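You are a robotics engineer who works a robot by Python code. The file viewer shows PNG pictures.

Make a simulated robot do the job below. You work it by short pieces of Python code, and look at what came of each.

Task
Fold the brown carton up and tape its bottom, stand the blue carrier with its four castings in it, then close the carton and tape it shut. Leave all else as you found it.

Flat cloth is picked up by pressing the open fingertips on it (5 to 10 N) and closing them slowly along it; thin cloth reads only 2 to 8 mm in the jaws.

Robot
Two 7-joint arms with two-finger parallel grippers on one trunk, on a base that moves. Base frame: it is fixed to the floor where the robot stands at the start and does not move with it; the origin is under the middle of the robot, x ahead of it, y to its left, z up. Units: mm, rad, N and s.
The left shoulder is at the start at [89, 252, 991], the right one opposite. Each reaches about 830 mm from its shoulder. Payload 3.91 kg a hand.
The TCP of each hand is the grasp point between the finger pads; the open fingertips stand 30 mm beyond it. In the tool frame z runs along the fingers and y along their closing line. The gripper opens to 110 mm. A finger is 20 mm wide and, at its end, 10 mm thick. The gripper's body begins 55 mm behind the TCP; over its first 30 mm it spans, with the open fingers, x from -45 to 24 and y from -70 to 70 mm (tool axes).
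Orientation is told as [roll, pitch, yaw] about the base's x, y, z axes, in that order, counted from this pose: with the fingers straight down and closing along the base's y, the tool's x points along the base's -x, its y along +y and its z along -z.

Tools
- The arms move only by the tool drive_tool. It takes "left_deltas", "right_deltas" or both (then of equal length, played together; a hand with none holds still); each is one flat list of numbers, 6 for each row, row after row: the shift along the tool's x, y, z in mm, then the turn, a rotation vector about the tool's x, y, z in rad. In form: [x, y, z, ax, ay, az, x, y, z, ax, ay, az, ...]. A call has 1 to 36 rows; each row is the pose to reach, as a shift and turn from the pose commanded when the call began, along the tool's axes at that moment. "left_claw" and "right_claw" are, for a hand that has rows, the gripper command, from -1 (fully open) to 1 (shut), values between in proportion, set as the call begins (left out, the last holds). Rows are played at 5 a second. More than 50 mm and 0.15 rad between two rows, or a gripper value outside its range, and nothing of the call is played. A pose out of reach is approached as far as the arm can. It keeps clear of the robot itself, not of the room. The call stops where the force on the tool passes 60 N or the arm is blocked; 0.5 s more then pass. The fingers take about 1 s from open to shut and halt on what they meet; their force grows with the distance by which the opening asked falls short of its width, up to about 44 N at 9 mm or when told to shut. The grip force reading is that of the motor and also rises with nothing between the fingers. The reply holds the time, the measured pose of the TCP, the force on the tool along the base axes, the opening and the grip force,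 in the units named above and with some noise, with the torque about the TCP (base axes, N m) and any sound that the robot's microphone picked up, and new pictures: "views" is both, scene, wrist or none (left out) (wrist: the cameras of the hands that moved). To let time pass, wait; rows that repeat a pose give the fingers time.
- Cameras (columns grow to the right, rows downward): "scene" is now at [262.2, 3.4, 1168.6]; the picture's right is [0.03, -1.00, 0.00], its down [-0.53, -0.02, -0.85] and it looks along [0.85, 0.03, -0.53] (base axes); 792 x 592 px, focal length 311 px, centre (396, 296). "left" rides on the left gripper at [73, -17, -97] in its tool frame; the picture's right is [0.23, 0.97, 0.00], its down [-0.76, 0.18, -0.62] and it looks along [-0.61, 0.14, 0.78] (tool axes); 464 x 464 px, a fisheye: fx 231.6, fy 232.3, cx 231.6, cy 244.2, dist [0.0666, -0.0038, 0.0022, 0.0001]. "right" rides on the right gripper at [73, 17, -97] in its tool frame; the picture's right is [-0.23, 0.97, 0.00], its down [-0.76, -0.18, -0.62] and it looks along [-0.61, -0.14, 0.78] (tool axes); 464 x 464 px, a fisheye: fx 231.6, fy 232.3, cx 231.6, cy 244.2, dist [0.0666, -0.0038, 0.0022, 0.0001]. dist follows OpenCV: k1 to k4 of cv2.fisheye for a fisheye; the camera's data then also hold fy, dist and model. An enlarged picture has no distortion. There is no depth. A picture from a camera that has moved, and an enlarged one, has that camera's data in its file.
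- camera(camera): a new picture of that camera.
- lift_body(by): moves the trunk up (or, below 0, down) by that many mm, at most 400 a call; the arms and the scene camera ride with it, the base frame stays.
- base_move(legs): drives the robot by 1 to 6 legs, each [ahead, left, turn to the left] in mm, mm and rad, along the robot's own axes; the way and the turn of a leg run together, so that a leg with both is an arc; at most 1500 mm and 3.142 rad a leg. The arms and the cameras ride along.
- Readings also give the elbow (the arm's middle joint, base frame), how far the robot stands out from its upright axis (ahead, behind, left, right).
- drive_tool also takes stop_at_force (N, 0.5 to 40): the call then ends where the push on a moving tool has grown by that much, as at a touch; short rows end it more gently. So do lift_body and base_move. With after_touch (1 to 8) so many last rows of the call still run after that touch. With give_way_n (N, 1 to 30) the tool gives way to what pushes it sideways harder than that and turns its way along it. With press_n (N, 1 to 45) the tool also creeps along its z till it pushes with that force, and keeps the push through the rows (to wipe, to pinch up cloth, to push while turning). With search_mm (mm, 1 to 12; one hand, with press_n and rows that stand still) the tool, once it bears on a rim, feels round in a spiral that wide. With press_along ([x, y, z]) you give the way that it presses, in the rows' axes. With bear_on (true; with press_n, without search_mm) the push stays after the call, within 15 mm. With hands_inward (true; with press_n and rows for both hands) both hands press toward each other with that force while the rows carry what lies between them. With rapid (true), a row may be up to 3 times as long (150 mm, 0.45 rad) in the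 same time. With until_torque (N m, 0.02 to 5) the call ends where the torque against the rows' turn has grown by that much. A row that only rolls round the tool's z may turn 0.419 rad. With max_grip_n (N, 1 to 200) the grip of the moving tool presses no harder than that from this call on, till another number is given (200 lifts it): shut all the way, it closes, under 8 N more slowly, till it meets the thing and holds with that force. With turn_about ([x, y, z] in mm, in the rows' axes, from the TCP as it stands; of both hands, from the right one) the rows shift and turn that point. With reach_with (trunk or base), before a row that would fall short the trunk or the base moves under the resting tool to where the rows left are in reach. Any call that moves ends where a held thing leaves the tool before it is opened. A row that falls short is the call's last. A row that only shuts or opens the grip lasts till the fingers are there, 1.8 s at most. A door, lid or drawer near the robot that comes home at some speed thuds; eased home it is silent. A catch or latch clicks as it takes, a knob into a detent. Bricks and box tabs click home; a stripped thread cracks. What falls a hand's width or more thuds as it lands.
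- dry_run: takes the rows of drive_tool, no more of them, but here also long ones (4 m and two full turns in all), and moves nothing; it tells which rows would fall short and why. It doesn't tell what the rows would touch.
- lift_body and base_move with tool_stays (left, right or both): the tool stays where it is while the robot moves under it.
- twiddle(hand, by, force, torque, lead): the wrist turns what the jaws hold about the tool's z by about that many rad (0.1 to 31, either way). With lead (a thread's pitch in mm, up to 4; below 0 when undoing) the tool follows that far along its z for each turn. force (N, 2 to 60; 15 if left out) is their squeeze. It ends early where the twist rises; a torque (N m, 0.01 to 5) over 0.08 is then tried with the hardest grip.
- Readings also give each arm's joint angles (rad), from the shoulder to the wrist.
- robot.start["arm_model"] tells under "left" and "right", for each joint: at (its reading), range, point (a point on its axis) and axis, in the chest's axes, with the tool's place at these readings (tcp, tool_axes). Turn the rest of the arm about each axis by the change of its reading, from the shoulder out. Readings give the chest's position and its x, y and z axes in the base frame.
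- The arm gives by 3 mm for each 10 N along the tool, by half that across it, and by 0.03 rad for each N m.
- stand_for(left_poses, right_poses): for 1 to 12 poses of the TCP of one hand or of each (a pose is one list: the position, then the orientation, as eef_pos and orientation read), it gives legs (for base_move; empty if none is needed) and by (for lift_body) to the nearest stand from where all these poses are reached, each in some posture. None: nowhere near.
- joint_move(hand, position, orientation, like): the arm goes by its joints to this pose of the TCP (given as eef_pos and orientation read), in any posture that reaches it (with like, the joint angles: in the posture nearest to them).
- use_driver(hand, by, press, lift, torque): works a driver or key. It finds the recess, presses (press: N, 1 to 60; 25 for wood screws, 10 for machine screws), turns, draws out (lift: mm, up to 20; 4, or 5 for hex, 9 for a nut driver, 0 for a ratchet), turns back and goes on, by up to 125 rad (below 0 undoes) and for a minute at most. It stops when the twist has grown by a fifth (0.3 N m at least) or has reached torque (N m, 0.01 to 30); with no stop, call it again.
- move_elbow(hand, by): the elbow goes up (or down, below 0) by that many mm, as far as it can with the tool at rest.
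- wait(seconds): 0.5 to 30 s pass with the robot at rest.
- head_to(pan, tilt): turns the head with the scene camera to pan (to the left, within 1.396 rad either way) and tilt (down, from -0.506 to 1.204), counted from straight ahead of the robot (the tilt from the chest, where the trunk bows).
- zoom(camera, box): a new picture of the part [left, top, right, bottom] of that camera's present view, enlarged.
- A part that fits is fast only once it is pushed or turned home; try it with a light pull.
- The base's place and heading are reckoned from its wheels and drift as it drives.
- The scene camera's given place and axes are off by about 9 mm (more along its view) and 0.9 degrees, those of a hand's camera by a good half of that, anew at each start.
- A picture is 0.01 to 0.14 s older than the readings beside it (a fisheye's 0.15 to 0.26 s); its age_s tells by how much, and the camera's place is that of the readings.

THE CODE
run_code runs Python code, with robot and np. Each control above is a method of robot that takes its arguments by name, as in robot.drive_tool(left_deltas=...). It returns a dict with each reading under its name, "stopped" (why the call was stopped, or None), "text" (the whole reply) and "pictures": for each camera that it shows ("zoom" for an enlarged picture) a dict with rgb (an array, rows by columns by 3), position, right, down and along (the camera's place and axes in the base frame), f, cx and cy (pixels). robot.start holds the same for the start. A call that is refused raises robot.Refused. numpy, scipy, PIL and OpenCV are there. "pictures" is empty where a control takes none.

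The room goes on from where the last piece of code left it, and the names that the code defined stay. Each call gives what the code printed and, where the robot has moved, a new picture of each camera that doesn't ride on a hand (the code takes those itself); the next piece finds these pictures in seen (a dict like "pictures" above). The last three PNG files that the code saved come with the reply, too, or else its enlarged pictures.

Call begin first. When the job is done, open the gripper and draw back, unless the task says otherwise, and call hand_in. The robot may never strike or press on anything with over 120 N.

Request:
begin()

```text
The code runs in /workdir/runs/start0.
clock: 0.0
left_eef_pos: [452.4, 188.8, 928.0]
left_orientation: [-0.001, 0.001, 0.002]
left_contact_force: [0.3, 0.2, 0.8]
left_ft_torque: [0.02, 0.0, 0.01]
left_width: 110.3
left_grasp_force: 0.2
left_joint angles: [2.142, 0.726, -1.086, 2.03, -1.407, 1.99, -1.813]
left_elbow: [355.2, 452.4, 989.0]
right_eef_pos: [389.7, -186.0, 972.5]
right_orientation: [0.0, 0.001, 0.001]
right_contact_force: [1.2, 1.2, 0.0]
right_ft_torque: [0.0, 0.0, 0.01]
right_width: 109.9
right_grasp_force: 0.0
right_joint angles: [2.262, 0.74, -1.033, 2.169, -1.182, 2.011, -1.613]
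right_elbow: [352.1, -456.2, 1021.2]
trunk travel left (down, up): [-250.0, 264.0]
robot x, y, heading: [-0.4, -1.0, 0.003]
stands out: [497.0, 321.0, 528.0, 533.0]
chest position: [73.5, 0.9, 1002.5]
chest axes: [[0.8068, 0.0, -0.5908], [0.0, 1.0, 0.0], [0.5908, 0.0, 0.8068]]
head pan, tilt: [0.033, 0.557]
at 0 s; pictures: scene
```

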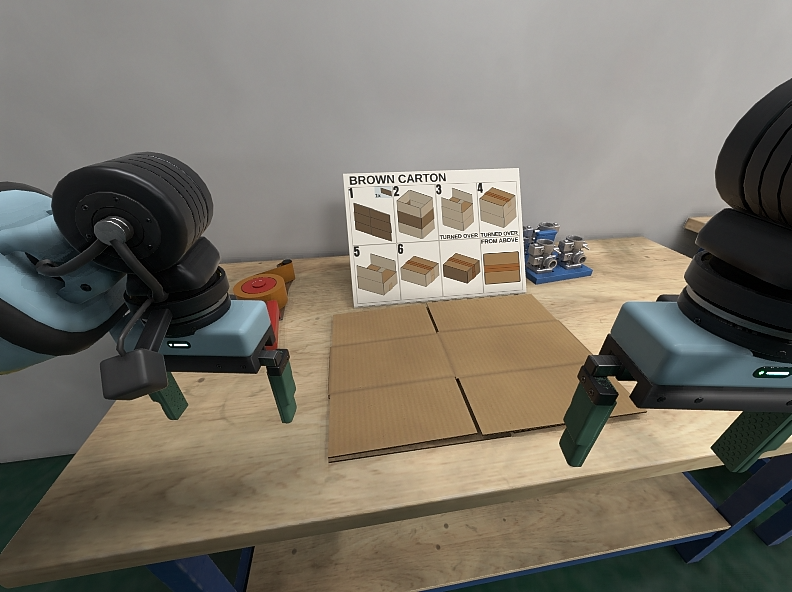

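```python
import json
from PIL import Image
def save(p,name):
    Image.fromarray(p['rgb']).save(name)
r=robot.zoom(camera='scene',box=[335,160,535,310]); save(r['pictures']['zoom'],'a.png')
print(r['text'])
print({k:v for k,v in robot.start.items() if k not in('pictures',)})
```

```text
3.95 times; it has an f, cx and cy of its own
{'stopped': None, 'text': 'clock: 0.0\nleft_eef_pos: [452.4, 188.8, 928.0]\nleft_orientation: [-0.001, 0.001, 0.002]\nleft_contact_force: [0.3, 0.2, 0.8]\nleft_ft_torque: [0.02, 0.0, 0.01]\nleft_width: 110.3\nleft_grasp_force: 0.2\nleft_joint angles: [2.142, 0.726, -1.086, 2.03, -1.407, 1.99, -1.813]\nleft_elbow: [355.2, 452.4, 989.0]\nright_eef_pos: [389.7, -186.0, 972.5]\nright_orientation: [0.0, 0.001, 0.001]\nright_contact_force: [1.2, 1.2, 0.0]\nright_ft_torque: [0.0, 0.0, 0.01]\nright_width: 109.9\nright_grasp_force: 0.0\nright_joint angles: [2.262, 0.74, -1.033, 2.169, -1.182, 2.011, -1.613]\nright_elbow: [352.1, -456.2, 1021.2]\ntrunk travel left (down, up): [-250.0, 264.0]\nrobot x, y, heading: [-0.4, -1.0, 0.003]\nstands out: [497.0, 321.0, 528.0, 533.0]\nchest position: [73.5, 0.9, 1002.5]\nchest axes: [[0.8068, 0.0, -0.5908], [0.0, 1.0, 0.0], [0.5908, 0.0, 0.8068]]\nhead pan, tilt: [0.033, 0.557]', 'clock': 0.0, 'left_eef_pos': [452.4, 188.8, 928.0], 'left_orientation': [-0.001, 0.001, 0.002], 'left_contact_force': [0.3, 0.2, 0.8], 'left_ft_torque': [0.02, 0.0, 0.01], 'left_width': 110.3, 'left_grasp_force': 0.2, 'left_joint angles': [2.142, 0.726, -1.086, 2.03, -1.407, 1.99, -1.813], 'left_elbow': [355.2, 452.4, 989.0], 'right_eef_pos': [389.7, -186.0, 972.5], 'right_orientation': [0.0, 0.001, 0.001], 'right_contact_force': [1.2, 1.2, 0.0], 'right_ft_torque': [0.0, 0.0, 0.01], 'right_width': 109.9, 'right_grasp_force': 0.0, 'right_joint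 angles': [2.262, 0.74, -1.033, 2.169, -1.182, 2.011, -1.613], 'right_elbow': [352.1, -456.2, 1021.2], 'trunk travel left (down, up)': [-250.0, 264.0], 'robot x, y, heading': [-0.4, -1.0, 0.003], 'stands out': [497.0, 321.0, 528.0, 533.0], 'chest position': [73.5, 0.9, 1002.5], 'chest axes': [[0.8068, 0.0, -0.5908], [0.0, 1.0, 0.0], [0.5908, 0.0, 0.8068]], 'head pan, tilt': [0.033, 0.557], 'arm_model': {'left': {'at': [2.141, 0.72536, -1.0849, 2.02982, -1.40691, 1.98915, -1.8127], 'range': [[-1.15192, 2.96706], [-0.40143, 2.56563], [-2.56563, 2.56563], [0.03491, 2.51327], [-2.86234, 2.86234], [-2.00713, 2.00713], [-3.00197, 3.00197]], 'point': [[20.0, 182.0, 0.0], [20.0, 252.0, 0.0], [82.9, 318.2, 40.3], [236.9, 452.9, 155.7], [250.9, 374.8, 221.0], [237.8, 189.4, 316.5], [270.3, 189.5, 272.1]], 'axis': [[0.0, -1.0, 0.0], [-0.5398, 0.0, 0.8418], [-0.6299, -0.6634, -0.404], [0.7381, -0.3495, -0.577], [0.0625, 0.8871, -0.4573], [0.7831, 0.2404, 0.5735], [-0.5908, -0.0003, 0.8068]], 'slides': [False, False, False, False, False, False, False], 'tcp': [350.1, 189.5, 163.2], 'tool_axes': [[-0.8068, -0.001, -0.5908], [-0.001, 1.0, -0.0003], [0.5908, 0.0003, -0.8068]]}, 'right': {'at': [2.26142, 0.74037, -1.03393, 2.17014, -1.18229, 2.00992, -1.61216], 'range': [[-1.15192, 2.96706], [-0.40143, 2.56563], [-2.56563, 2.56563], [0.03491, 2.51327], [-2.86234, 2.86234], [-2.00713, 2.00713], [-3.00197, 3.00197]], 'point': [[20.0, -182.0, 0.0], [20.0, -252.0, 0.0], [76.8, -319.3, 47.0], [213.0, -457.5, 179.4], [207.4, -374.5, 239.9], [161.2, -185.6, 316.2], [193.7, -185.6, 271.8]], 'axis': [[0.0, -1.0, 0.0], [0.6371, 0.0, -0.7708], [0.569, -0.6745, 0.4703], [-0.8134, -0.3776, 0.4426], [-0.2211, 0.9043, 0.3651], [-0.8061, 0.0413, -0.5903], [0.5908, 0.0, -0.8068]], 'slides': [False, False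, False, False, False, False, False], 'tcp': [273.5, -185.6, 162.9], 'tool_axes': [[-0.8068, -0.0001, -0.5908], [-0.0001, 1.0, 0.0], [0.5908, 0.0, -0.8068]]}}}
at 0 s; pictures: a.png
```

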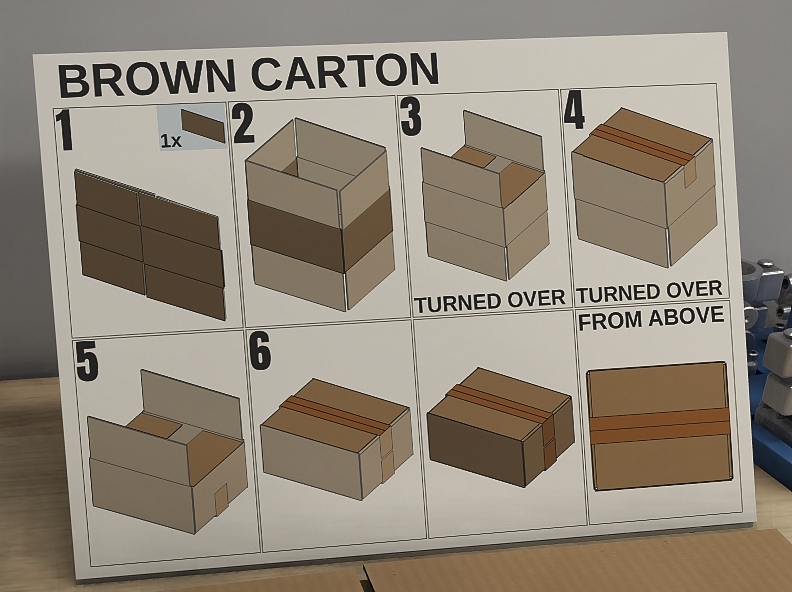

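```python
r=robot.zoom(camera='scene',box=[200,240,340,360]); save(r['pictures']['zoom'],'a.png')
r=robot.zoom(camera='scene',box=[490,200,630,305]); save(r['pictures']['zoom'],'b.png')
r=robot.zoom(camera='scene',box=[310,260,670,500]); save(r['pictures']['zoom'],'c.png')
```

```text
at 0 s; pictures: a.png, b.png, c.png
```

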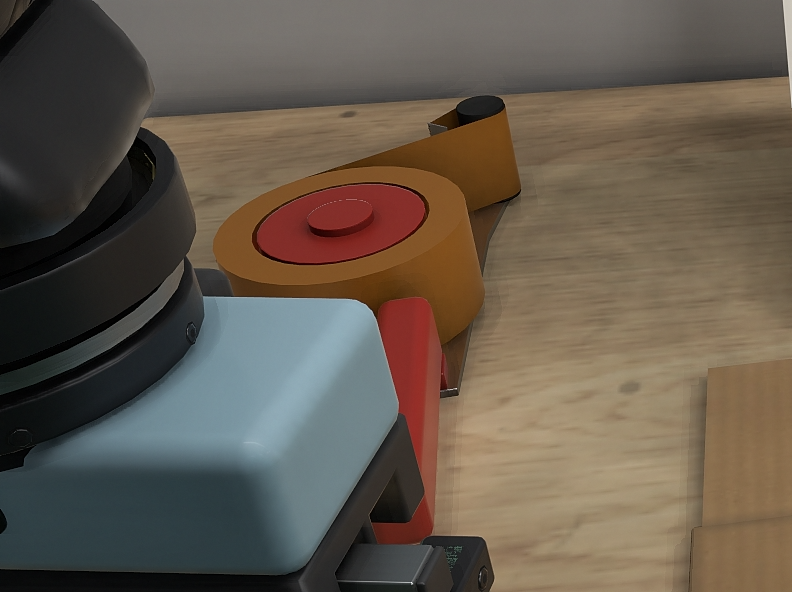

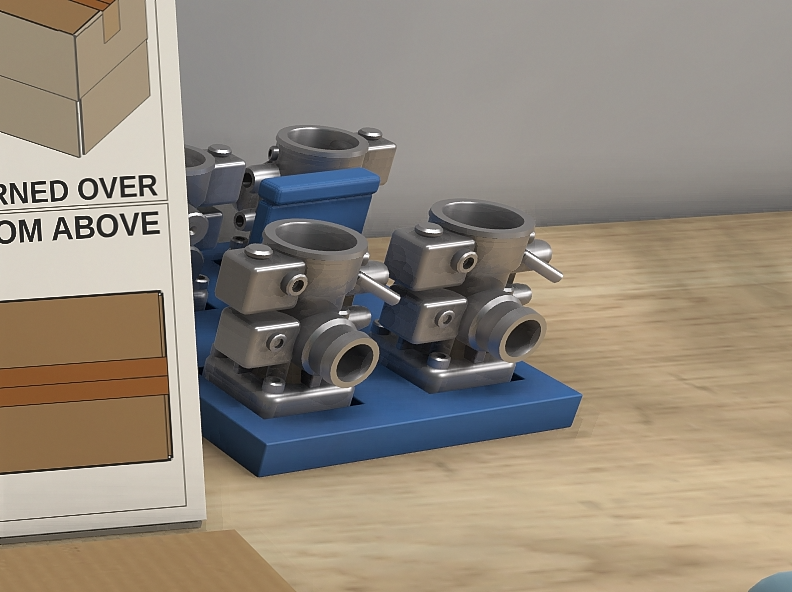

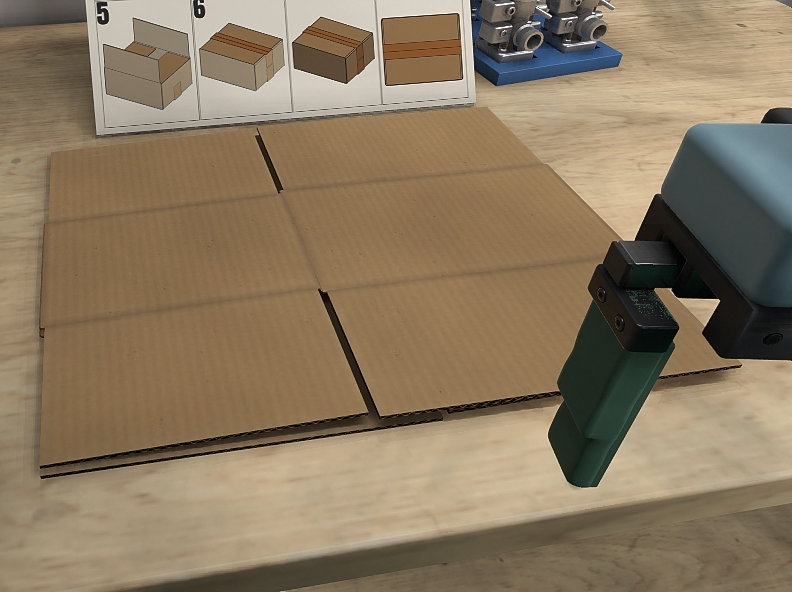

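```python
import cv2, time
from scipy.spatial.transform import Rotation as Rot, Slerp
R0=np.diag([-1.,1.,-1.])
def ori2R(o): return Rot.from_euler('xyz',o).as_matrix()@R0
def R2ori(R): return Rot.from_matrix(R@R0.T).as_euler('xyz')
S=dict(robot.start)
def upd(r):
    global S
    for k,v in r.items():
        if k not in('pictures',): S[k]=v
    return r
def pose(h): return np.array(S[h+'_eef_pos'],float), ori2R(S[h+'_orientation'])
def cam(c):
    r=robot.camera(camera=c); return r['pictures'][c]
pl=cam('left'); pr=cam('right')
save(pl,'a.png'); save(pr,'b.png')
print({k:v for k,v in pl.items() if k!='rgb'})
print({k:v for k,v in robot.start['pictures']['scene'].items() if k!='rgb'})
```

```text
{'position': array([ 379.6,  173.7, 1025.5]), 'right': array([-0.2281,  0.9736,  0.0019]), 'down': array([0.7607, 0.177 , 0.6243]), 'along': array([ 0.6075,  0.1438, -0.7811]), 'f': 231.6, 'cx': 231.6, 'cy': 244.2, 'fy': 232.3, 'dist': array([ 0.0666, -0.0038,  0.0022,  0.0001]), 'model': 'fisheye', 'age_s': 0.199}
{'position': array([ 262.2,    3.4, 1168.6]), 'right': array([ 0.0327, -0.9995,  0.    ]), 'down': array([-0.5285, -0.0173, -0.8488]), 'along': array([ 0.8483,  0.0277, -0.5287]), 'f': 311.0, 'cx': 396.0, 'cy': 296.0, 'age_s': 0.024}
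at 0 s; pictures: a.png, b.png
```

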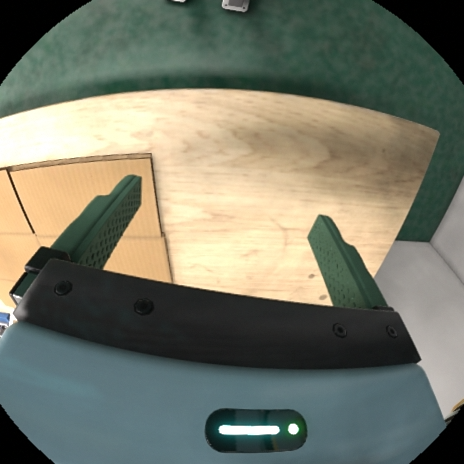

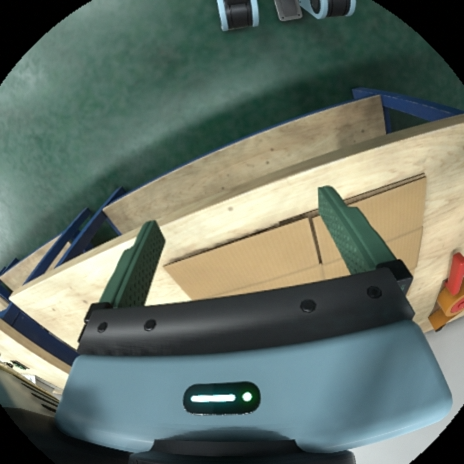

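```python
def ray(p,u,v):
    if p.get('model')=='fisheye':
        K=np.array([[p['f'],0,p['cx']],[0,p['fy'],p['cy']],[0,0,1.]])
        x=(u-p['cx'])/p['f']; y=(v-p['cy'])/p['fy']; td=np.hypot(x,y); th=td; k=p['dist']
        for _ in range(20):
            th=td/(1+k[0]*th**2+k[1]*th**4+k[2]*th**6+k[3]*th**8)
        s=np.sin(th)/max(td,1e-9)
        d=x*s*np.array(p['right'])+y*s*np.array(p['down'])+np.cos(th)*np.array(p['along'])
    else:
        d=(u-p['cx'])/p['f']*np.array(p['right'])+(v-p['cy'])/p.get('fy',p['f'])*np.array(p['down'])+np.array(p['along'])
    return np.array(p['position'],float), d/np.linalg.norm(d)
def onz(p,u,v,z):
    o,d=ray(p,u,v); return o+d*(z-o[2])/d[2]
def proj(p,X):
    X=np.atleast_2d(np.array(X,float))-np.array(p['position'])
    x=X@np.array(p['right']); y=X@np.array(p['down']); z=X@np.array(p['along'])
    if p.get('model')=='fisheye':
        r=np.hypot(x,y); th=np.arctan2(r,z); k=p['dist']
        td=th*(1+k[0]*th**2+k[1]*th**4+k[2]*th**6+k[3]*th**8)
        return np.stack([p['cx']+p['f']*td*x/r, p['cy']+p['fy']*td*y/r],1)
    return np.stack([p['cx']+p['f']*x/z, p['cy']+p.get('fy',p['f'])*y/z],1)
def tri(obs):
    A=np.zeros((3,3)); b=np.zeros(3); rs=[]
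    for p,u,v in obs:
        o,d=ray(p,u,v); M=np.eye(3)-np.outer(d,d); A+=M; b+=M@o; rs.append((o,M))
    X=np.linalg.solve(A,b)
    return X,[round(float(np.linalg.norm(M@(X-o))),1) for o,M in rs]
CMD={h:pose(h) for h in('left','right')}
def sync(h=None):
    for k in ([h] if h else ['left','right']): CMD[k]=pose(k)
def interp(a,b,t):
    p=a[0]+(b[0]-a[0])*t
    rv=Rot.from_matrix(a[1].T@b[1]).as_rotvec()
    return p,a[1]@Rot.from_rotvec(rv*t).as_matrix()
def dist(a,b):
    return np.linalg.norm(b[0]-a[0]), np.linalg.norm(Rot.from_matrix(a[1].T@b[1]).as_rotvec())
def rows_of(c,ps):
    out=[]
    for p,R in ps:
        out+=list(c[1].T@(p-c[0]))+list(Rot.from_matrix(c[1].T@R).as_rotvec())
    return [float(x) for x in out]
def st(hs=('left','right')):
    for h in hs:
        print(h,'p',S[h+'_eef_pos'],'o',S[h+'_orientation'],'F',S[h+'_contact_force'],'T',S[h+'_ft_torque'],'w',S[h+'_width'],'g',S[h+'_grasp_force'])
def densify(ways,step,astep):
    hs=list(ways); n=len(ways[hs[0]]); out={h:[] for h in hs}; prev={h:CMD[h] for h in hs}
    for i in range(n):
        m=1
        for h in hs:
            d,a=dist(prev[h],ways[h][i]); m=max(m,int(np.ceil(d/step-1e-6)),int(np.ceil(a/astep-1e-6)))
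        for h in hs:
            out[h]+=[interp(prev[h],ways[h][i],(j+1)/m) for j in range(m)]; prev[h]=ways[h][i]
    return out
def norm_way(w):
    if isinstance(w,tuple): w=[w]
    return [(np.array(p,float),np.array(R,float)) for p,R in w]
def go(left=None,right=None,step=30,astep=0.11,lc=None,rc=None,hold=0,quiet=False,**kw):
    ways={h:norm_way(w) for h,w in(('left',left),('right',right)) if w is not None}
    D=densify(ways,step,astep)
    for h in D: D[h]+=[D[h][-1]]*hold
    n=len(next(iter(D.values()))); i=0
    while i<n:
        a=dict(kw)
        for h in D: a[h+'_deltas']=rows_of(CMD[h],D[h][i:i+36])
        if lc is not None and 'left' in D: a['left_claw']=lc
        if rc is not None and 'right' in D: a['right_claw']=rc
        r=upd(robot.drive_tool(**a))
        extra=[l for l in r['text'].split('\n') if not any(l.startswith(k) for k in('clock','left_','right_','trunk travel','robot x','stands out','chest','head pan'))]
        if extra: print('  >>',extra)
        bad=bool(r['stopped'])
        for h in D:
            tgt=D[h][min(i+36,n)-1]
            d,an=dist(tgt,pose(h))
            if bad or 'press_n' in kw or 'give_way_n' in kw or d>12 or an>0.08: 
                sync(h)
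                if d>12 or an>0.08: print('  off',h,round(d,1),round(an,3))
            else: CMD[h]=tgt
        if bad: print('STOPPED',r['stopped']); break
        i+=36
    if not quiet: st(list(D))
    return r
def dry(left=None,right=None):
    a={}
    for h,w in(('left',left),('right',right)):
        if w is not None: a[h+'_deltas']=rows_of(CMD[h],norm_way(w))
    r=robot.dry_run(**a); print(r['text']); return r
def O(r=0,p=0,y=0): return ori2R([r,p,y])
go(left=([400,330,1080],O()),right=([400,-330,1080],O()))
```

```text
>> ['left hand out of reach, approached as far as the arm can: row 8 (row 8: joint 1, 6 at its end (1 is at the shoulder); short by 9.0 mm and 0.0 rad)', 'right hand out of reach, approached as far as the arm can: row 8 (row 8: joint 1, 6 at its end (1 is at the shoulder); short by 10.0 mm and 0.0 rad)', "left joints allow a turn about the tool's z of: [0.698, -5.061]", "right joints allow a turn about the tool's z of: [5.061, -0.698]"]
left p [403.1, 326.1, 1072.3] o [-0.003, 0.001, 0.0] F [0.3, 0.4, 0.4] T [0.03, 0.03, 0.01] w 110.3 g 0.3
right p [402.0, -320.8, 1075.0] o [0.002, 0.001, 0.001] F [0.1, 0.3, -0.5] T [0.01, 0.02, -0.02] w 109.9 g 0.0
at 2 s; pictures: scene
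```

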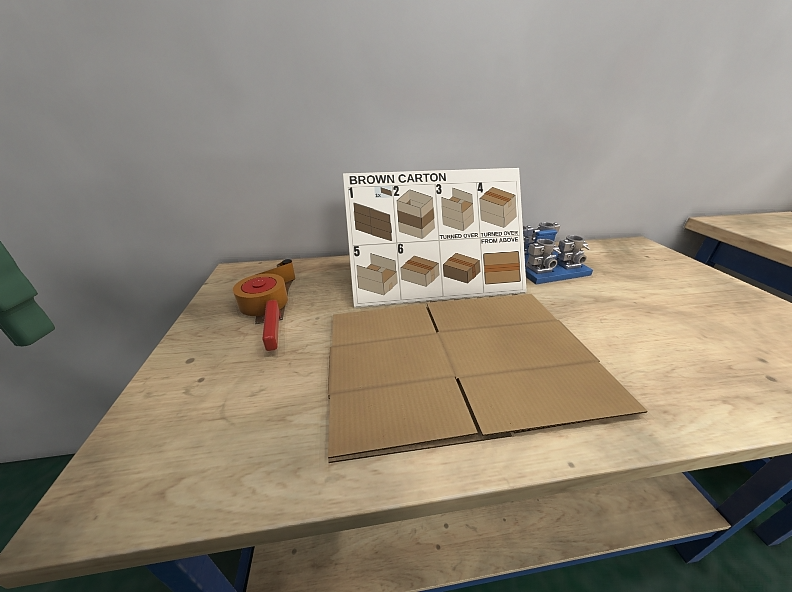

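```python
sc0=cam('scene')
pl1=cam('left'); pr1=cam('right')
r=robot.zoom(camera='scene',box=[200,245,340,360]); zg=r['pictures']['zoom']; save(zg,'a.png')
def big(p,name,s=2):
    Image.fromarray(p['rgb']).resize((p['rgb'].shape[1]*s,p['rgb'].shape[0]*s),Image.LANCZOS).save(name)
big(pl1,'b.png'); big(pr1,'c.png')
```

```text
at 2 s; pictures: a.png, b.png, c.png
```

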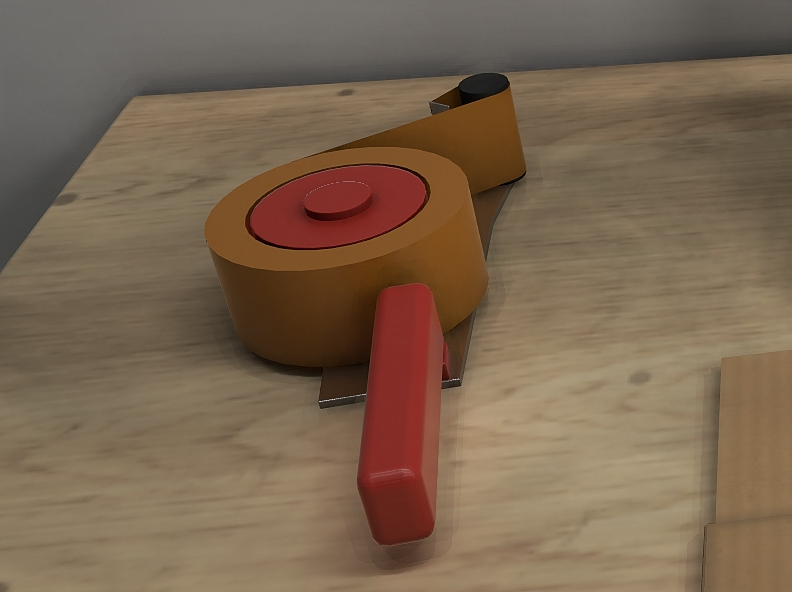

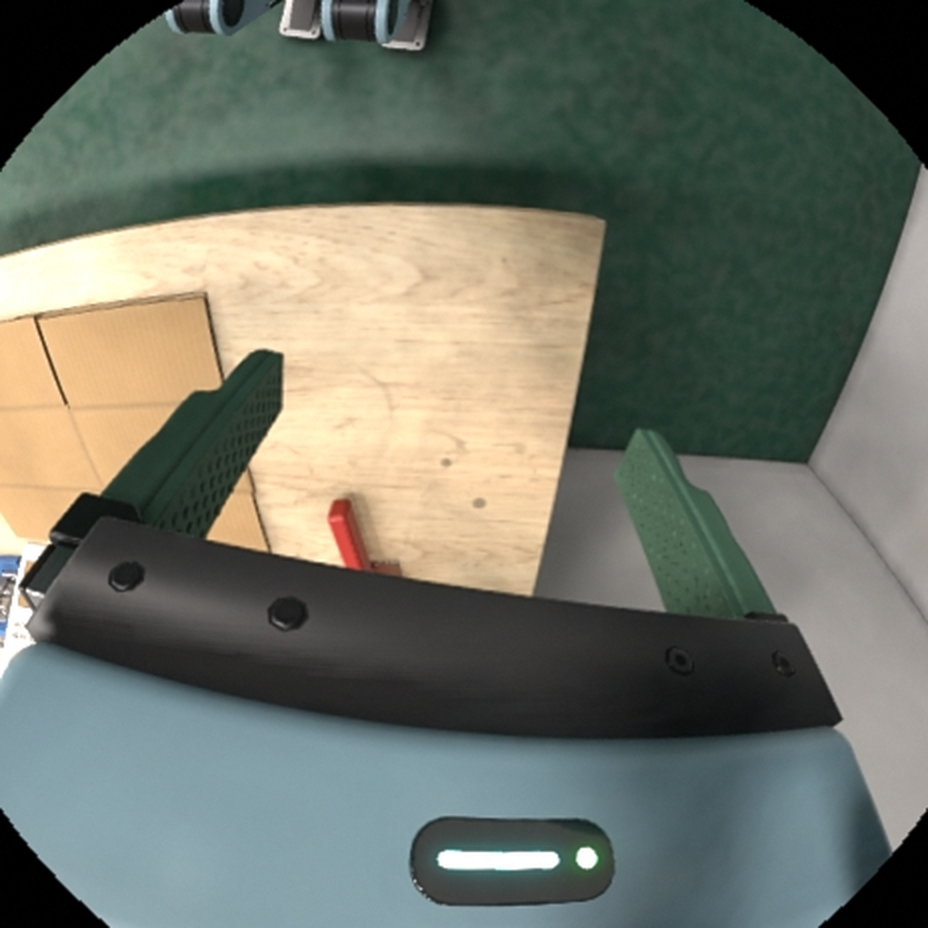

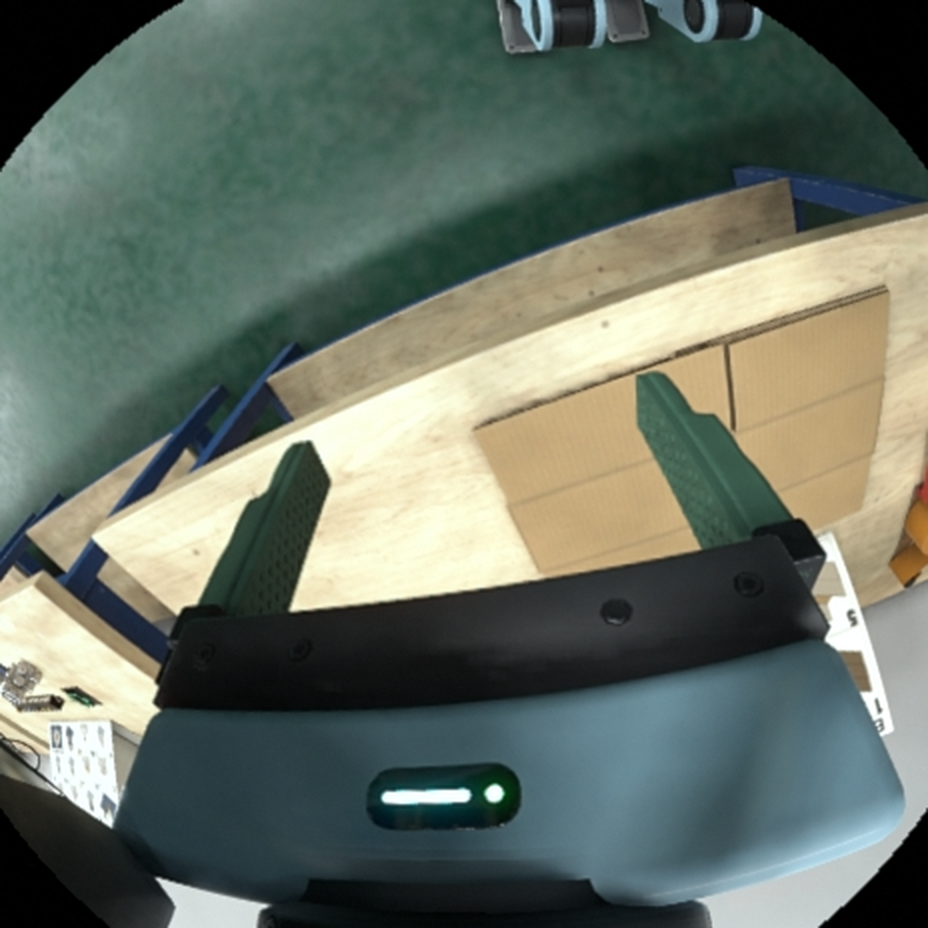

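```python
np.set_printoptions(precision=1,suppress=True)
print(tri([(sc0,328.5,457),(pl1,205/2,292/2),(pr1,888/2,288/2)]))
print(tri([(sc0,646,411),(pr1,474/2,428/2)]))
print(tri([(sc0,456.5,378),(pl1,67/2,404/2),(pr1,735/2,429/2)]))
for z in (760,):
  for n,(u,v) in dict(NL=(328.5,457),NR=(646,411),FL=(332,314),FR=(531,293),slotN=(456.5,378),slotF=(437,332),slotNe=(480,434),L1=(329,394),L2=(331,346),R1=(599,361),R2=(558,320),tabL=(0,560),tabM=(400,507),tabR=(792,440),tabFL=(220,264),tabFR=(640,236),signL=(354,308),signR=(527,293)).items():
    print(n,onz(sc0,u,v,z))
```

```text
(array([474.9, 100.8, 786. ]), [11.3, 10.2, 1.9])
(array([ 558.6, -343.4,  793.2]), [5.0, 5.0])
(array([608.3, -79.2, 796.8]), [5.2, 3.9, 1.4])
NL [501.7 102.9 760. ]
NR [ 591.4 -375.3  760. ]
FL [834.9 167.6 760. ]
FR [ 942.4 -314.6  760. ]
slotN [650.3 -89.3 760. ]
slotF [777.5 -65.4 760. ]
slotNe [ 543.1 -109.1  760. ]
L1 [608.2 125.3 760. ]
L2 [726.4 147.  760. ]
R1 [ 701.2 -359.5  760. ]
R2 [ 828.6 -335.8  760. ]
tabL [379.4 423.5 760. ]
tabM [443.5   4.7 760. ]
tabR [ 548.2 -551.3  760. ]
tabFL [1079.2  553.3  760. ]
tabFR [1353.2 -838.1  760. ]
signL [860.7 121.3 760. ]
signR [ 942.1 -304.5  760. ]
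at 2 s; pictures: none, as the robot has not moved
```

```python
go(left=([520,260,860],O()),lc=1)
r=go(left=([520,260,795],O()),step=5,stop_at_force=4)
print(r['text'])
```

```text
>> ["left joints allow a turn about the tool's z of: [0.698, -5.236]"]
left p [523.3, 254.9, 852.4] o [0.003, -0.004, 0.002] F [-0.4, 1.6, 0.5] T [-0.02, 0.0, 0.0] w 0.0 g 34.1
  >> ["left joints allow a turn about the tool's z of: [0.698, -5.061]", "stopped in row 11 (left hand): the force on the tool changed by as much as was asked; the commanded pose now lies on the row's line, as far along as the tool got"]
  off left 15.7 0.006
STOPPED stopped in row 11 (left hand): the force on the tool changed by as much as was asked; the commanded pose now lies on the row's line, as far along as the tool got
left p [521.1, 254.6, 809.7] o [0.001, -0.006, 0.002] F [0.0, 0.7, 0.4] T [-0.02, -0.03, 0.01] w 0.0 g 33.9
clock: 7.0
left_eef_pos: [521.1, 254.6, 809.7]
left_orientation: [0.001, -0.006, 0.002]
left_contact_force: [0.0, 0.7, 0.4]
left_ft_torque: [-0.02, -0.03, 0.01]
left_width: 0.0
left_grasp_force: 33.9
left_joint angles: [2.323, 0.883, -1.709, 1.857, -1.513, 1.504, -2.175]
left_elbow: [323.8, 489.6, 1017.6]
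right_eef_pos: [401.6, -320.8, 1075.0]
right_orientation: [0.0, 0.001, 0.001]
right_contact_force: [-0.2, -0.7, -0.1]
right_ft_torque: [-0.01, 0.01, 0.02]
right_width: 109.9
right_grasp_force: 0.1
right_joint angles: [2.953, 1.07, -1.62, 1.908, -0.991, 2.007, -2.18]
right_elbow: [223.7, -530.1, 1118.8]
left joints allow a turn about the tool's z of: [0.698, -5.061]
trunk travel left (down, up): [-252.0, 262.0]
robot x, y, heading: [-0.4, -1.0, 0.003]
stands out: [573.0, 321.0, 561.0, 598.0]
chest position: [72.4, -0.4, 1006.2]
chest axes: [[0.8081, 0.0, -0.589], [0.0, 1.0, 0.0], [0.589, 0.0, 0.8081]]
head pan, tilt: [0.033, 0.557]
stopped in row 11 (left hand): the force on the tool changed by as much as was asked; the commanded pose now lies on the row's line, as far along as the tool got
at 7 s; pictures: scene
```

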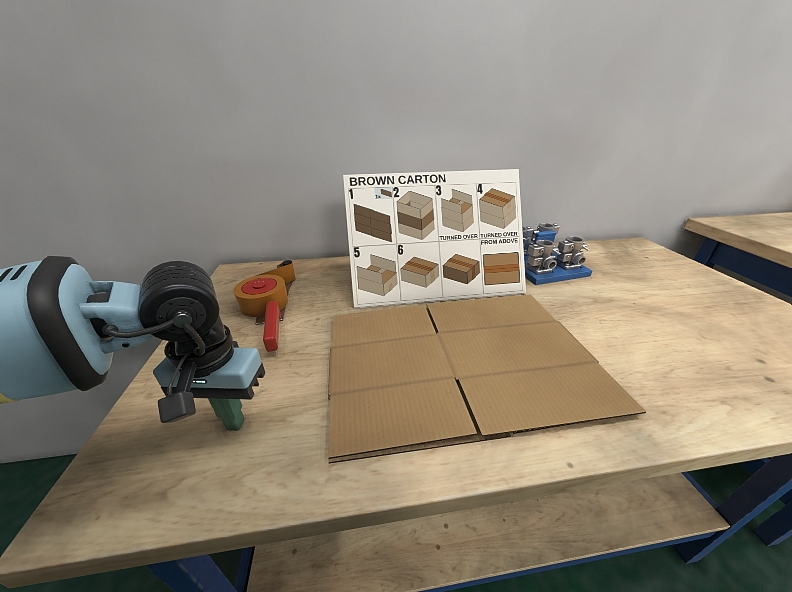

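```python
TZ=780.
def go(left=None,right=None,step=30,astep=0.11,lc=None,rc=None,hold=0,quiet=False,**kw):
    ways={h:norm_way(w) for h,w in(('left',left),('right',right)) if w is not None}
    D=densify(ways,step,astep)
    for h in D: D[h]+=[D[h][-1]]*hold
    n=len(next(iter(D.values()))); i=0
    while i<n:
        a=dict(kw)
        for h in D: a[h+'_deltas']=rows_of(CMD[h],D[h][i:i+36])
        if lc is not None and 'left' in D: a['left_claw']=lc
        if rc is not None and 'right' in D: a['right_claw']=rc
        r=upd(robot.drive_tool(**a))
        extra=[l for l in r['text'].split('\n') if not any(l.startswith(k) for k in('clock','left_','right_','trunk travel','robot x','stands out','chest','head pan','left joints allow','right joints allow'))]
        if extra: print('  >>',extra)
        bad=bool(r['stopped'])
        for h in D:
            tgt=D[h][min(i+36,n)-1]
            d,an=dist(tgt,pose(h)); F=np.linalg.norm(S[h+'_contact_force'])
            short=any((h+' hand out of reach') in l for l in extra)
            if bad or short or 'press_n' in kw or 'give_way_n' in kw or d>15 or an>0.1 or (F<2.5 and d>3): 
                sync(h)
                if d>3 or an>0.03: print('  off',h,round(d,1),round(an,3))
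                if short and d>15: bad=True
            else: CMD[h]=tgt
        if bad: print('STOPPED',r['stopped']); break
        i+=36
    if not quiet: st(list(D))
    return r
sync()
for n,(u,v,z) in dict(handle_end=(385,478,820),handle_in=(405,288,820),hub=(338,197,838),roller=(483,84,833),plate1=(319,403,783),plate2=(461,381,783),blade=(432,104,830)).items(): print(n,onz(zg,u,v,z))
for n,(u,v) in dict(NL=(328.5,457),NR=(646,411),FL=(332,314),FR=(531,293),slotN=(456.5,378),slotF=(437,332),slotNe=(480,434),L1=(329,394),L2=(331,346),R1=(599,361),R2=(558,320)).items():
    print(n,onz(sc0,u,v,790))
for n,(u,v) in dict(tabL=(0,560),tabM=(400,507),tabR=(792,440),tabFL=(220,264),tabFR=(640,236),signL=(354,308),signR=(527,293),carL=(536,284),carR=(591,278)).items():
    print(n,onz(sc0,u,v,TZ))
go(left=([521,255,900],O()),lc=-1)
dry(left=([700,280,950],O(0,-0.0,0)))
```

```text
handle_end [675.8 240.2 820. ]
handle_in [793.  277.4 820. ]
hub [833.8 317.2 838. ]
roller [953.4 296.9 833. ]
plate1 [764.7 309.4 783. ]
plate2 [781.2 257.9 783. ]
blade [937.2 316.5 830. ]
NL [484.1  95.6 790. ]
NR [ 567.3 -347.4  790. ]
FL [792.9 155.6 790. ]
FR [ 892.5 -291.2  790. ]
slotN [621.8 -82.5 790. ]
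slotF [739.6 -60.4 790. ]
slotNe [ 522.5 -100.8  790. ]
L1 [582.8 116.4 790. ]
L2 [692.3 136.5 790. ]
R1 [ 669.  -332.8  790. ]
R2 [ 787.  -310.9  790. ]
tabL [373.7 403.  780. ]
tabM [434.7   4.7 780. ]
tabR [ 534.2 -524.1  780. ]
tabFL [1039.2  526.4  780. ]
tabFR [1299.8 -796.9  780. ]
signL [831.4 115.5 780. ]
signR [ 908.8 -289.4  780. ]
carL [ 953.5 -326.2  780. ]
carR [ 990.  -480.2  780. ]
left p [522.1, 254.8, 901.0] o [-0.001, 0.0, -0.007] F [-0.2, -0.7, 0.0] T [-0.02, 0.0, -0.04] w 109.7 g 0.1
every row is in reach
at 8 s; pictures: scene
```

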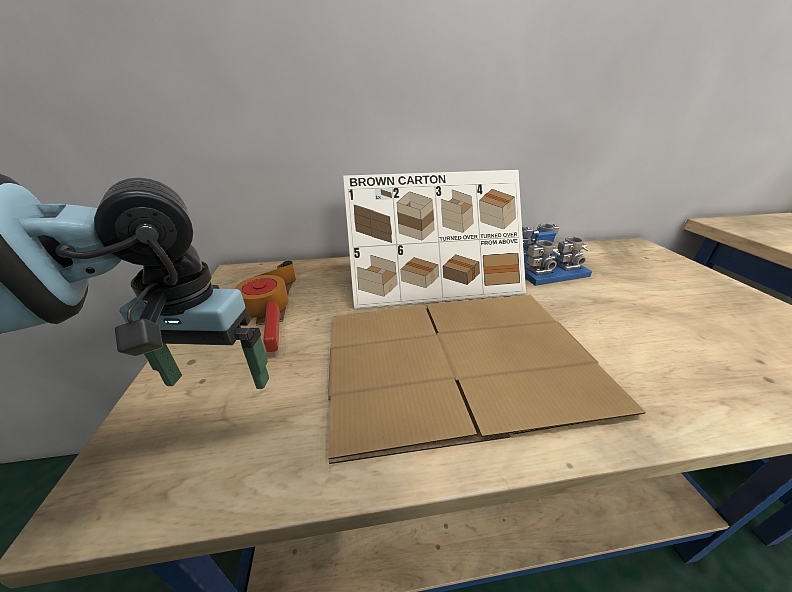

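```python
dry(left=([850,300,930],O(0,-0.5,0.15)))
go(left=[([650,280,960],O(0,-0.3,0.1)),([830,300,940],O(0,-0.6,0.15))])
pl2=cam('left'); big(pl2,'a.png')
```

```text
left hand would fall short: row 1 (row 1: joint 7 at its end (1 is at the shoulder); short by 55.0 mm and 0.087 rad; no clear posture reaches the last pose from here; it does with the base 100.0 mm ahead and 0.0 to the left; with reach_with the robot looks for a place from which the rows are in reach)
  >> ['left hand out of reach, approached as far as the arm can: row 12 (row 12: the arm is stretched; short by 3.0 mm and 0.0 rad)']
left p [828.2, 299.0, 938.6] o [0.0, -0.593, 0.149] F [-0.4, 0.7, 0.0] T [0.02, -0.01, 0.01] w 109.7 g 0.0
at 12 s; pictures: scene, a.png
```

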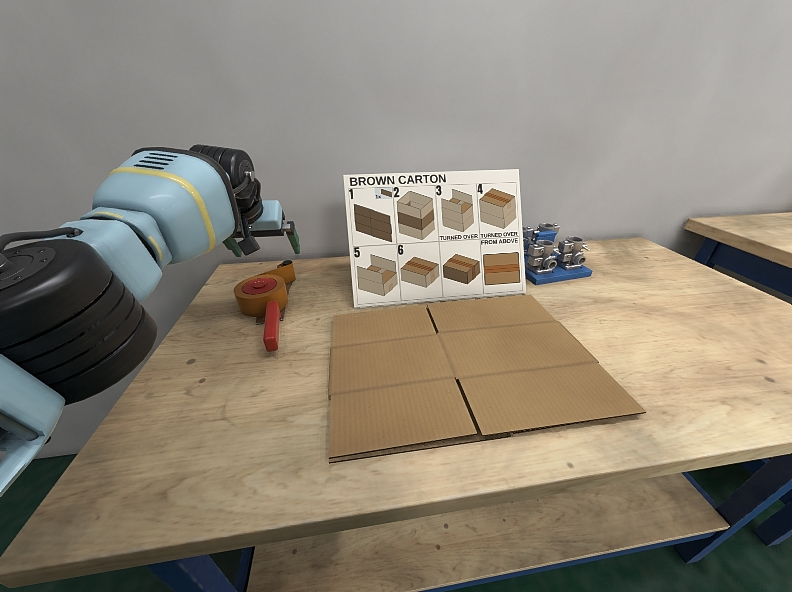

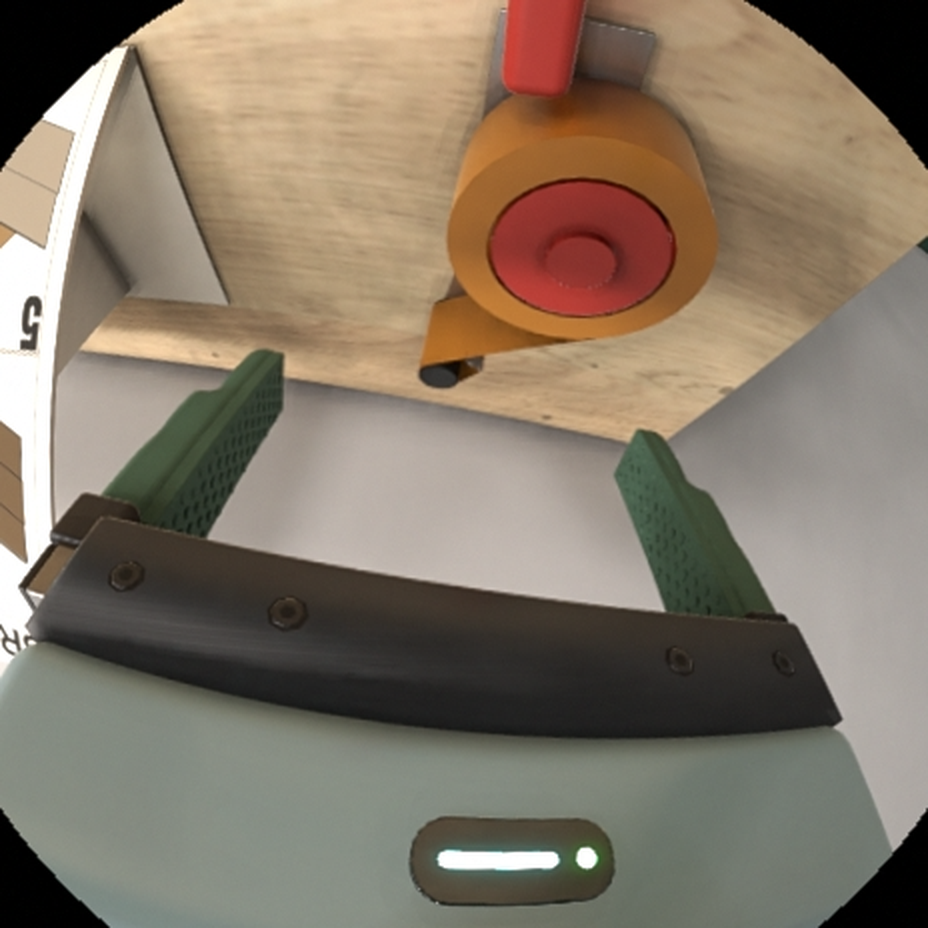

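```python
r=robot.zoom(camera='left',box=[190,130,290,210]); zl2=r['pictures']['zoom']; save(zl2,'a.png')
r=robot.zoom(camera='scene',box=[255,245,315,290]); zs2=r['pictures']['zoom']; save(zs2,'b.png')
print(tri([(zg,338,197),(pl2,581/2,261/2)]))
print(tri([(zg,483,84),(pl2,440/2,376/2)]))
print(tri([(zg,319,403),(pl2,656/2,33/2)]))
print(tri([(zg,461,381),(pl2,501/2,10/2)]))
```

```text
(array([835.1, 327.8, 835.8]), [8.7, 8.7])
(array([1005.2,  321.6,  803.9]), [4.1, 4.1])
(array([758.5, 315.8, 786.8]), [8.9, 8.9])
(array([779.7, 266.2, 780.1]), [8.3, 8.3])
at 12 s; pictures: a.png, b.png
```

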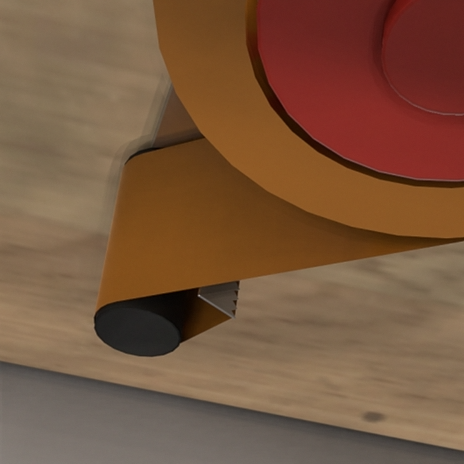

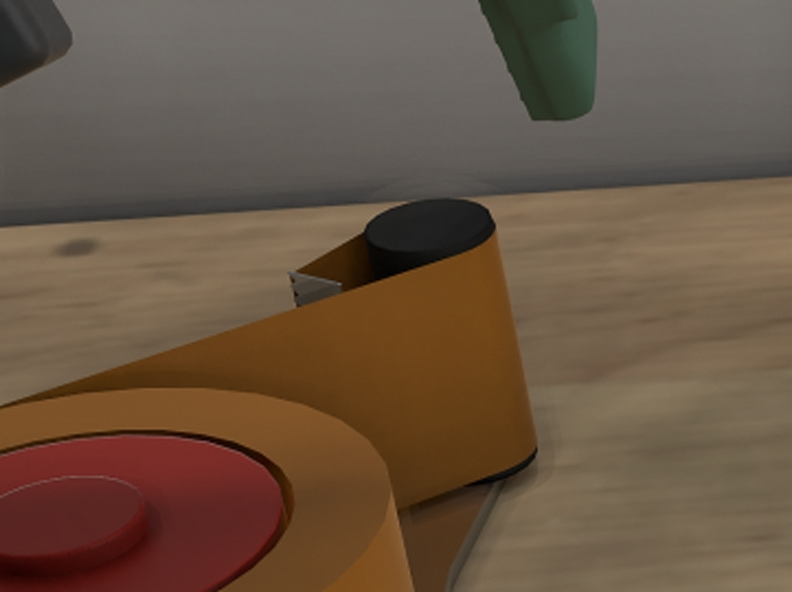

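```python
go(left=([560,330,980],O(0,-0.3,0.1)))
r=upd(robot.head_to(pan=0.1,tilt=1.2)); save(r['pictures']['scene'],'a.png'); scd=r['pictures']['scene']
r=upd(robot.head_to(pan=-0.8,tilt=0.6)); save(r['pictures']['scene'],'b.png')
r=upd(robot.head_to(pan=0.9,tilt=0.6)); save(r['pictures']['scene'],'c.png')
r=upd(robot.head_to(pan=0.0,tilt=0.7))
```

```text
  off left 3.6 0.006
left p [559.2, 333.5, 980.4] o [0.004, -0.304, 0.102] F [-0.7, 0.5, 0.0] T [-0.04, 0.02, 0.0] w 109.7 g 0.2
at 21 s; pictures: scene, a.png, b.png, c.png
```

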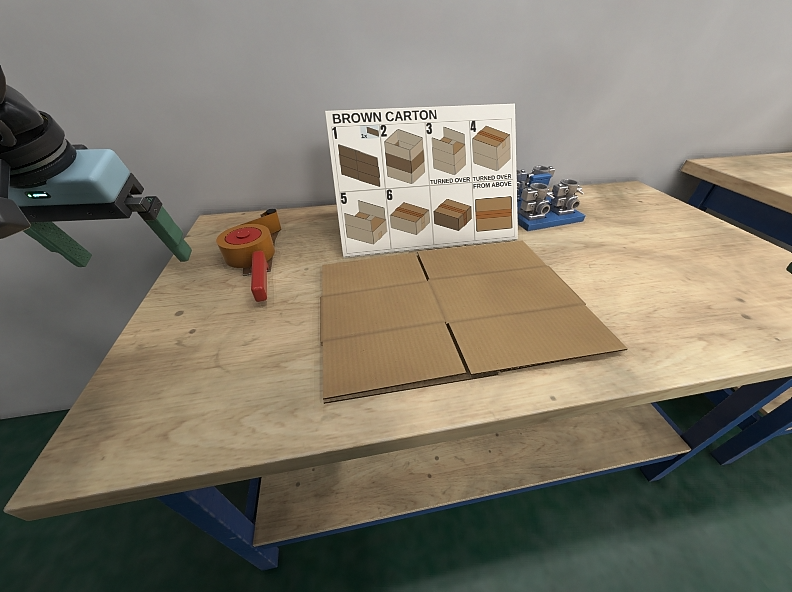

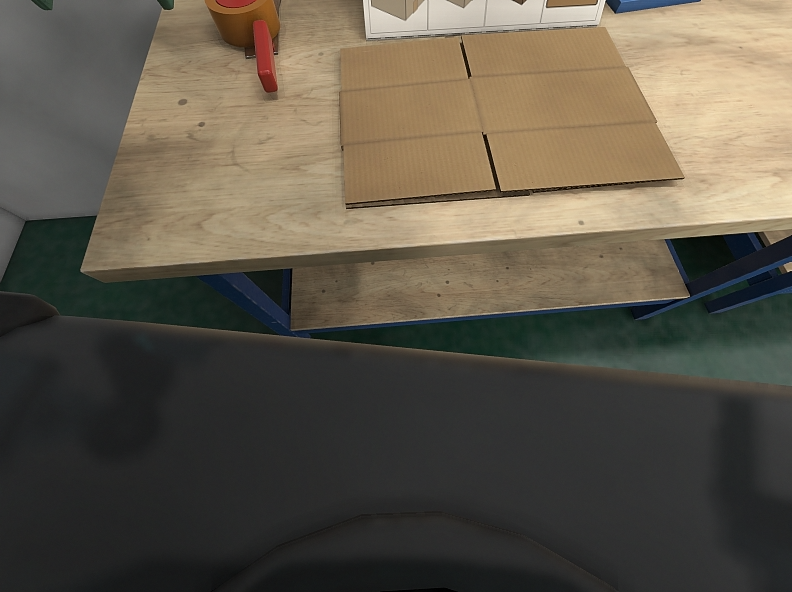

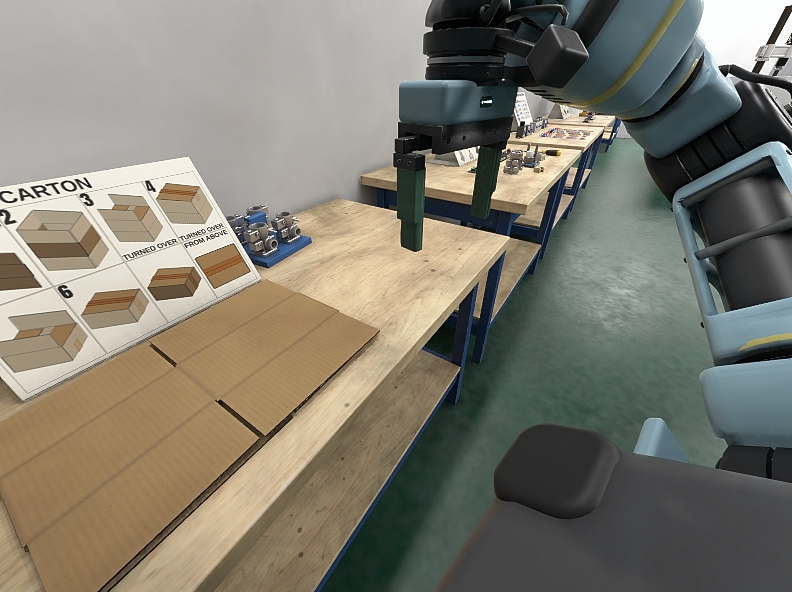

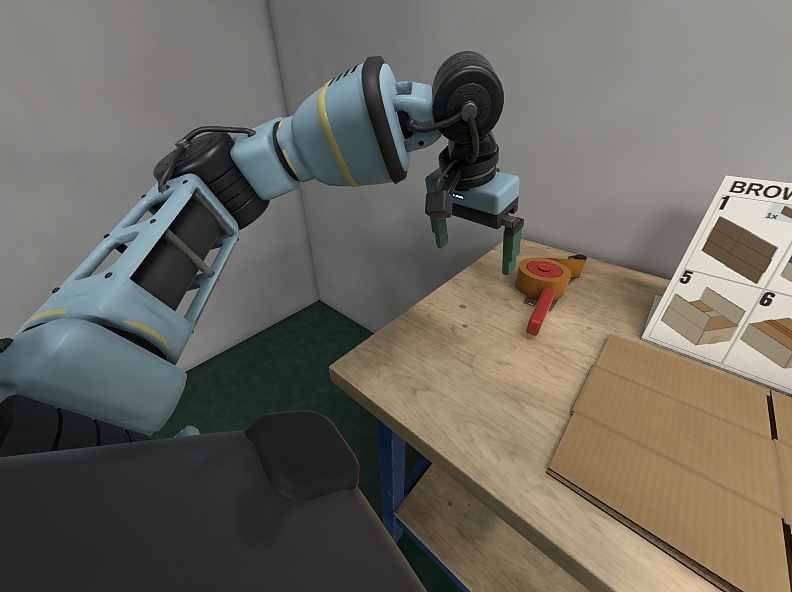

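```python
print({k:v for k,v in zl2.items() if k!='rgb'}); print({k:v for k,v in pl2.items() if k!='rgb'})
print({k:v for k,v in zg.items() if k!='rgb'})
VIEWS=[]
def grab(c):
    robot.wait(seconds=0.5)
    p=cam(c); p['cam']=c; VIEWS.append(p); return p
go(left=([450,380,1030],O(0,-0.2,0.1)),quiet=True)
for pt in [(0,0.7),(0.35,0.9),(-0.35,0.85),(0.1,1.1)]:
    upd(robot.head_to(pan=pt[0],tilt=pt[1])); grab('scene')
upd(robot.head_to(pan=0,tilt=0.75))
for p,o in [([600,260,900],(0,-0.4,0)),([600,200,900],(0,-0.5,-0.7)),([560,180,930],(0,-0.1,-1.3)),([620,300,930],(0.0,-0.7,0.5)),([560,200,880],(-0.4,-0.3,0.0)),([540,80,900],(0.3,-0.5,-0.4))]:
    go(left=(p,O(*o))); grab('left')
go(left=([450,380,1030],O(0,-0.2,0.1)),quiet=True)
for p,o in [([660,-420,920],(0,-0.4,0)),([660,-380,900],(0,-0.5,0.7)),([620,-400,930],(0,-0.1,1.3)),([660,-480,930],(0.0,-0.7,-0.5)),([620,-420,880],(0.4,-0.3,0.0)),([560,-200,900],(-0.3,-0.5,0.4))]:
    go(right=(p,O(*o))); grab('right')
go(right=([450,-400,1030],O(0,-0.2,0)),quiet=True)
```

```text
{'position': array([717.3, 265.8, 977.8]), 'right': array([-0.3,  0.9, -0.1]), 'down': array([0.3, 0.2, 0.9]), 'along': array([ 0.9,  0.3, -0.3]), 'f': 990.0, 'cx': 191.6, 'cy': 570.5, 'age_s': 0.205}
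{'position': array([717.3, 265.8, 977.8]), 'right': array([-0.3,  0.9, -0.1]), 'down': array([0.3, 0.2, 0.9]), 'along': array([ 0.9,  0.3, -0.3]), 'f': 231.6, 'cx': 231.6, 'cy': 244.2, 'fy': 232.3, 'dist': array([ 0.1, -0. ,  0. ,  0. ]), 'model': 'fisheye', 'age_s': 0.205}
{'position': array([ 262.6,    3.6, 1168.2]), 'right': array([ 0., -1.,  0.]), 'down': array([-0.5, -0. , -0.8]), 'along': array([ 0.8,  0. , -0.5]), 'f': 1600.8, 'cx': 1044.6, 'cy': 262.5, 'age_s': 0.024}
  off left 4.8 0.009
left p [599.3, 255.4, 901.2] o [-0.004, -0.394, -0.004] F [-0.9, 0.1, -0.6] T [0.05, -0.02, -0.01] w 109.7 g 0.0
left p [601.3, 201.0, 899.2] o [0.0, -0.506, -0.7] F [0.2, 0.2, -0.1] T [0.0, 0.01, 0.0] w 109.7 g 0.1
  >> ['left hand out of reach, approached as far as the arm can: row 2 (row 2: joint 7 at its end (1 is at the shoulder); short by 5.0 mm and 0.087 rad)']
  off left 45.7 0.595
STOPPED None
left p [593.1, 199.0, 904.9] o [0.02, -0.432, -0.81] F [0.0, 0.3, -0.1] T [0.01, -0.01, 0.02] w 109.7 g 0.0
left p [621.0, 300.7, 928.3] o [0.003, -0.701, 0.502] F [0.0, 0.3, 0.4] T [0.03, -0.02, 0.02] w 109.7 g 0.0
left p [560.0, 198.8, 879.2] o [-0.4, -0.298, 0.0] F [-0.1, 0.7, -0.1] T [-0.01, 0.01, 0.01] w 109.7 g 0.0
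left p [539.0, 78.7, 901.1] o [0.3, -0.497, -0.395] F [-1.0, -0.4, 0.7] T [-0.01, 0.02, 0.01] w 109.7 g 0.1
right p [662.2, -420.7, 918.2] o [0.001, -0.4, -0.005] F [0.6, 0.1, 0.0] T [0.03, -0.01, 0.0] w 109.9 g 0.1
  >> ['right hand out of reach, approached as far as the arm can: row 4 (row 4: joint 7 at its end (1 is at the shoulder); short by 8.0 mm and 0.14 rad)']
  off right 27.6 0.441
STOPPED None
right p [660.4, -404.6, 912.4] o [0.01, -0.44, 0.259] F [0.0, -0.8, -0.2] T [-0.02, 0.02, -0.01] w 109.9 g 0.0
  >> ['right hand out of reach, approached as far as the arm can: row 1 (row 1: joint 7 at its end (1 is at the shoulder); short by 3.0 mm and 0.105 rad)']
  off right 44.1 1.088
STOPPED None
right p [660.2, -404.7, 912.6] o [0.01, -0.44, 0.259] F [0.5, -0.2, -0.4] T [0.0, -0.04, -0.01] w 109.9 g 0.1
right p [657.4, -480.4, 928.6] o [0.001, -0.703, -0.498] F [1.1, -0.1, -0.5] T [-0.01, 0.0, 0.0] w 109.9 g 0.1
right p [618.4, -420.5, 879.4] o [0.395, -0.3, 0.004] F [-0.2, 0.7, -0.2] T [-0.01, -0.02, -0.02] w 109.9 g 0.0
right p [558.4, -200.1, 898.5] o [-0.304, -0.503, 0.404] F [-0.3, 0.5, 0.1] T [0.01, 0.0, 0.01] w 109.9 g 0.0
at 65 s; pictures: scene
```

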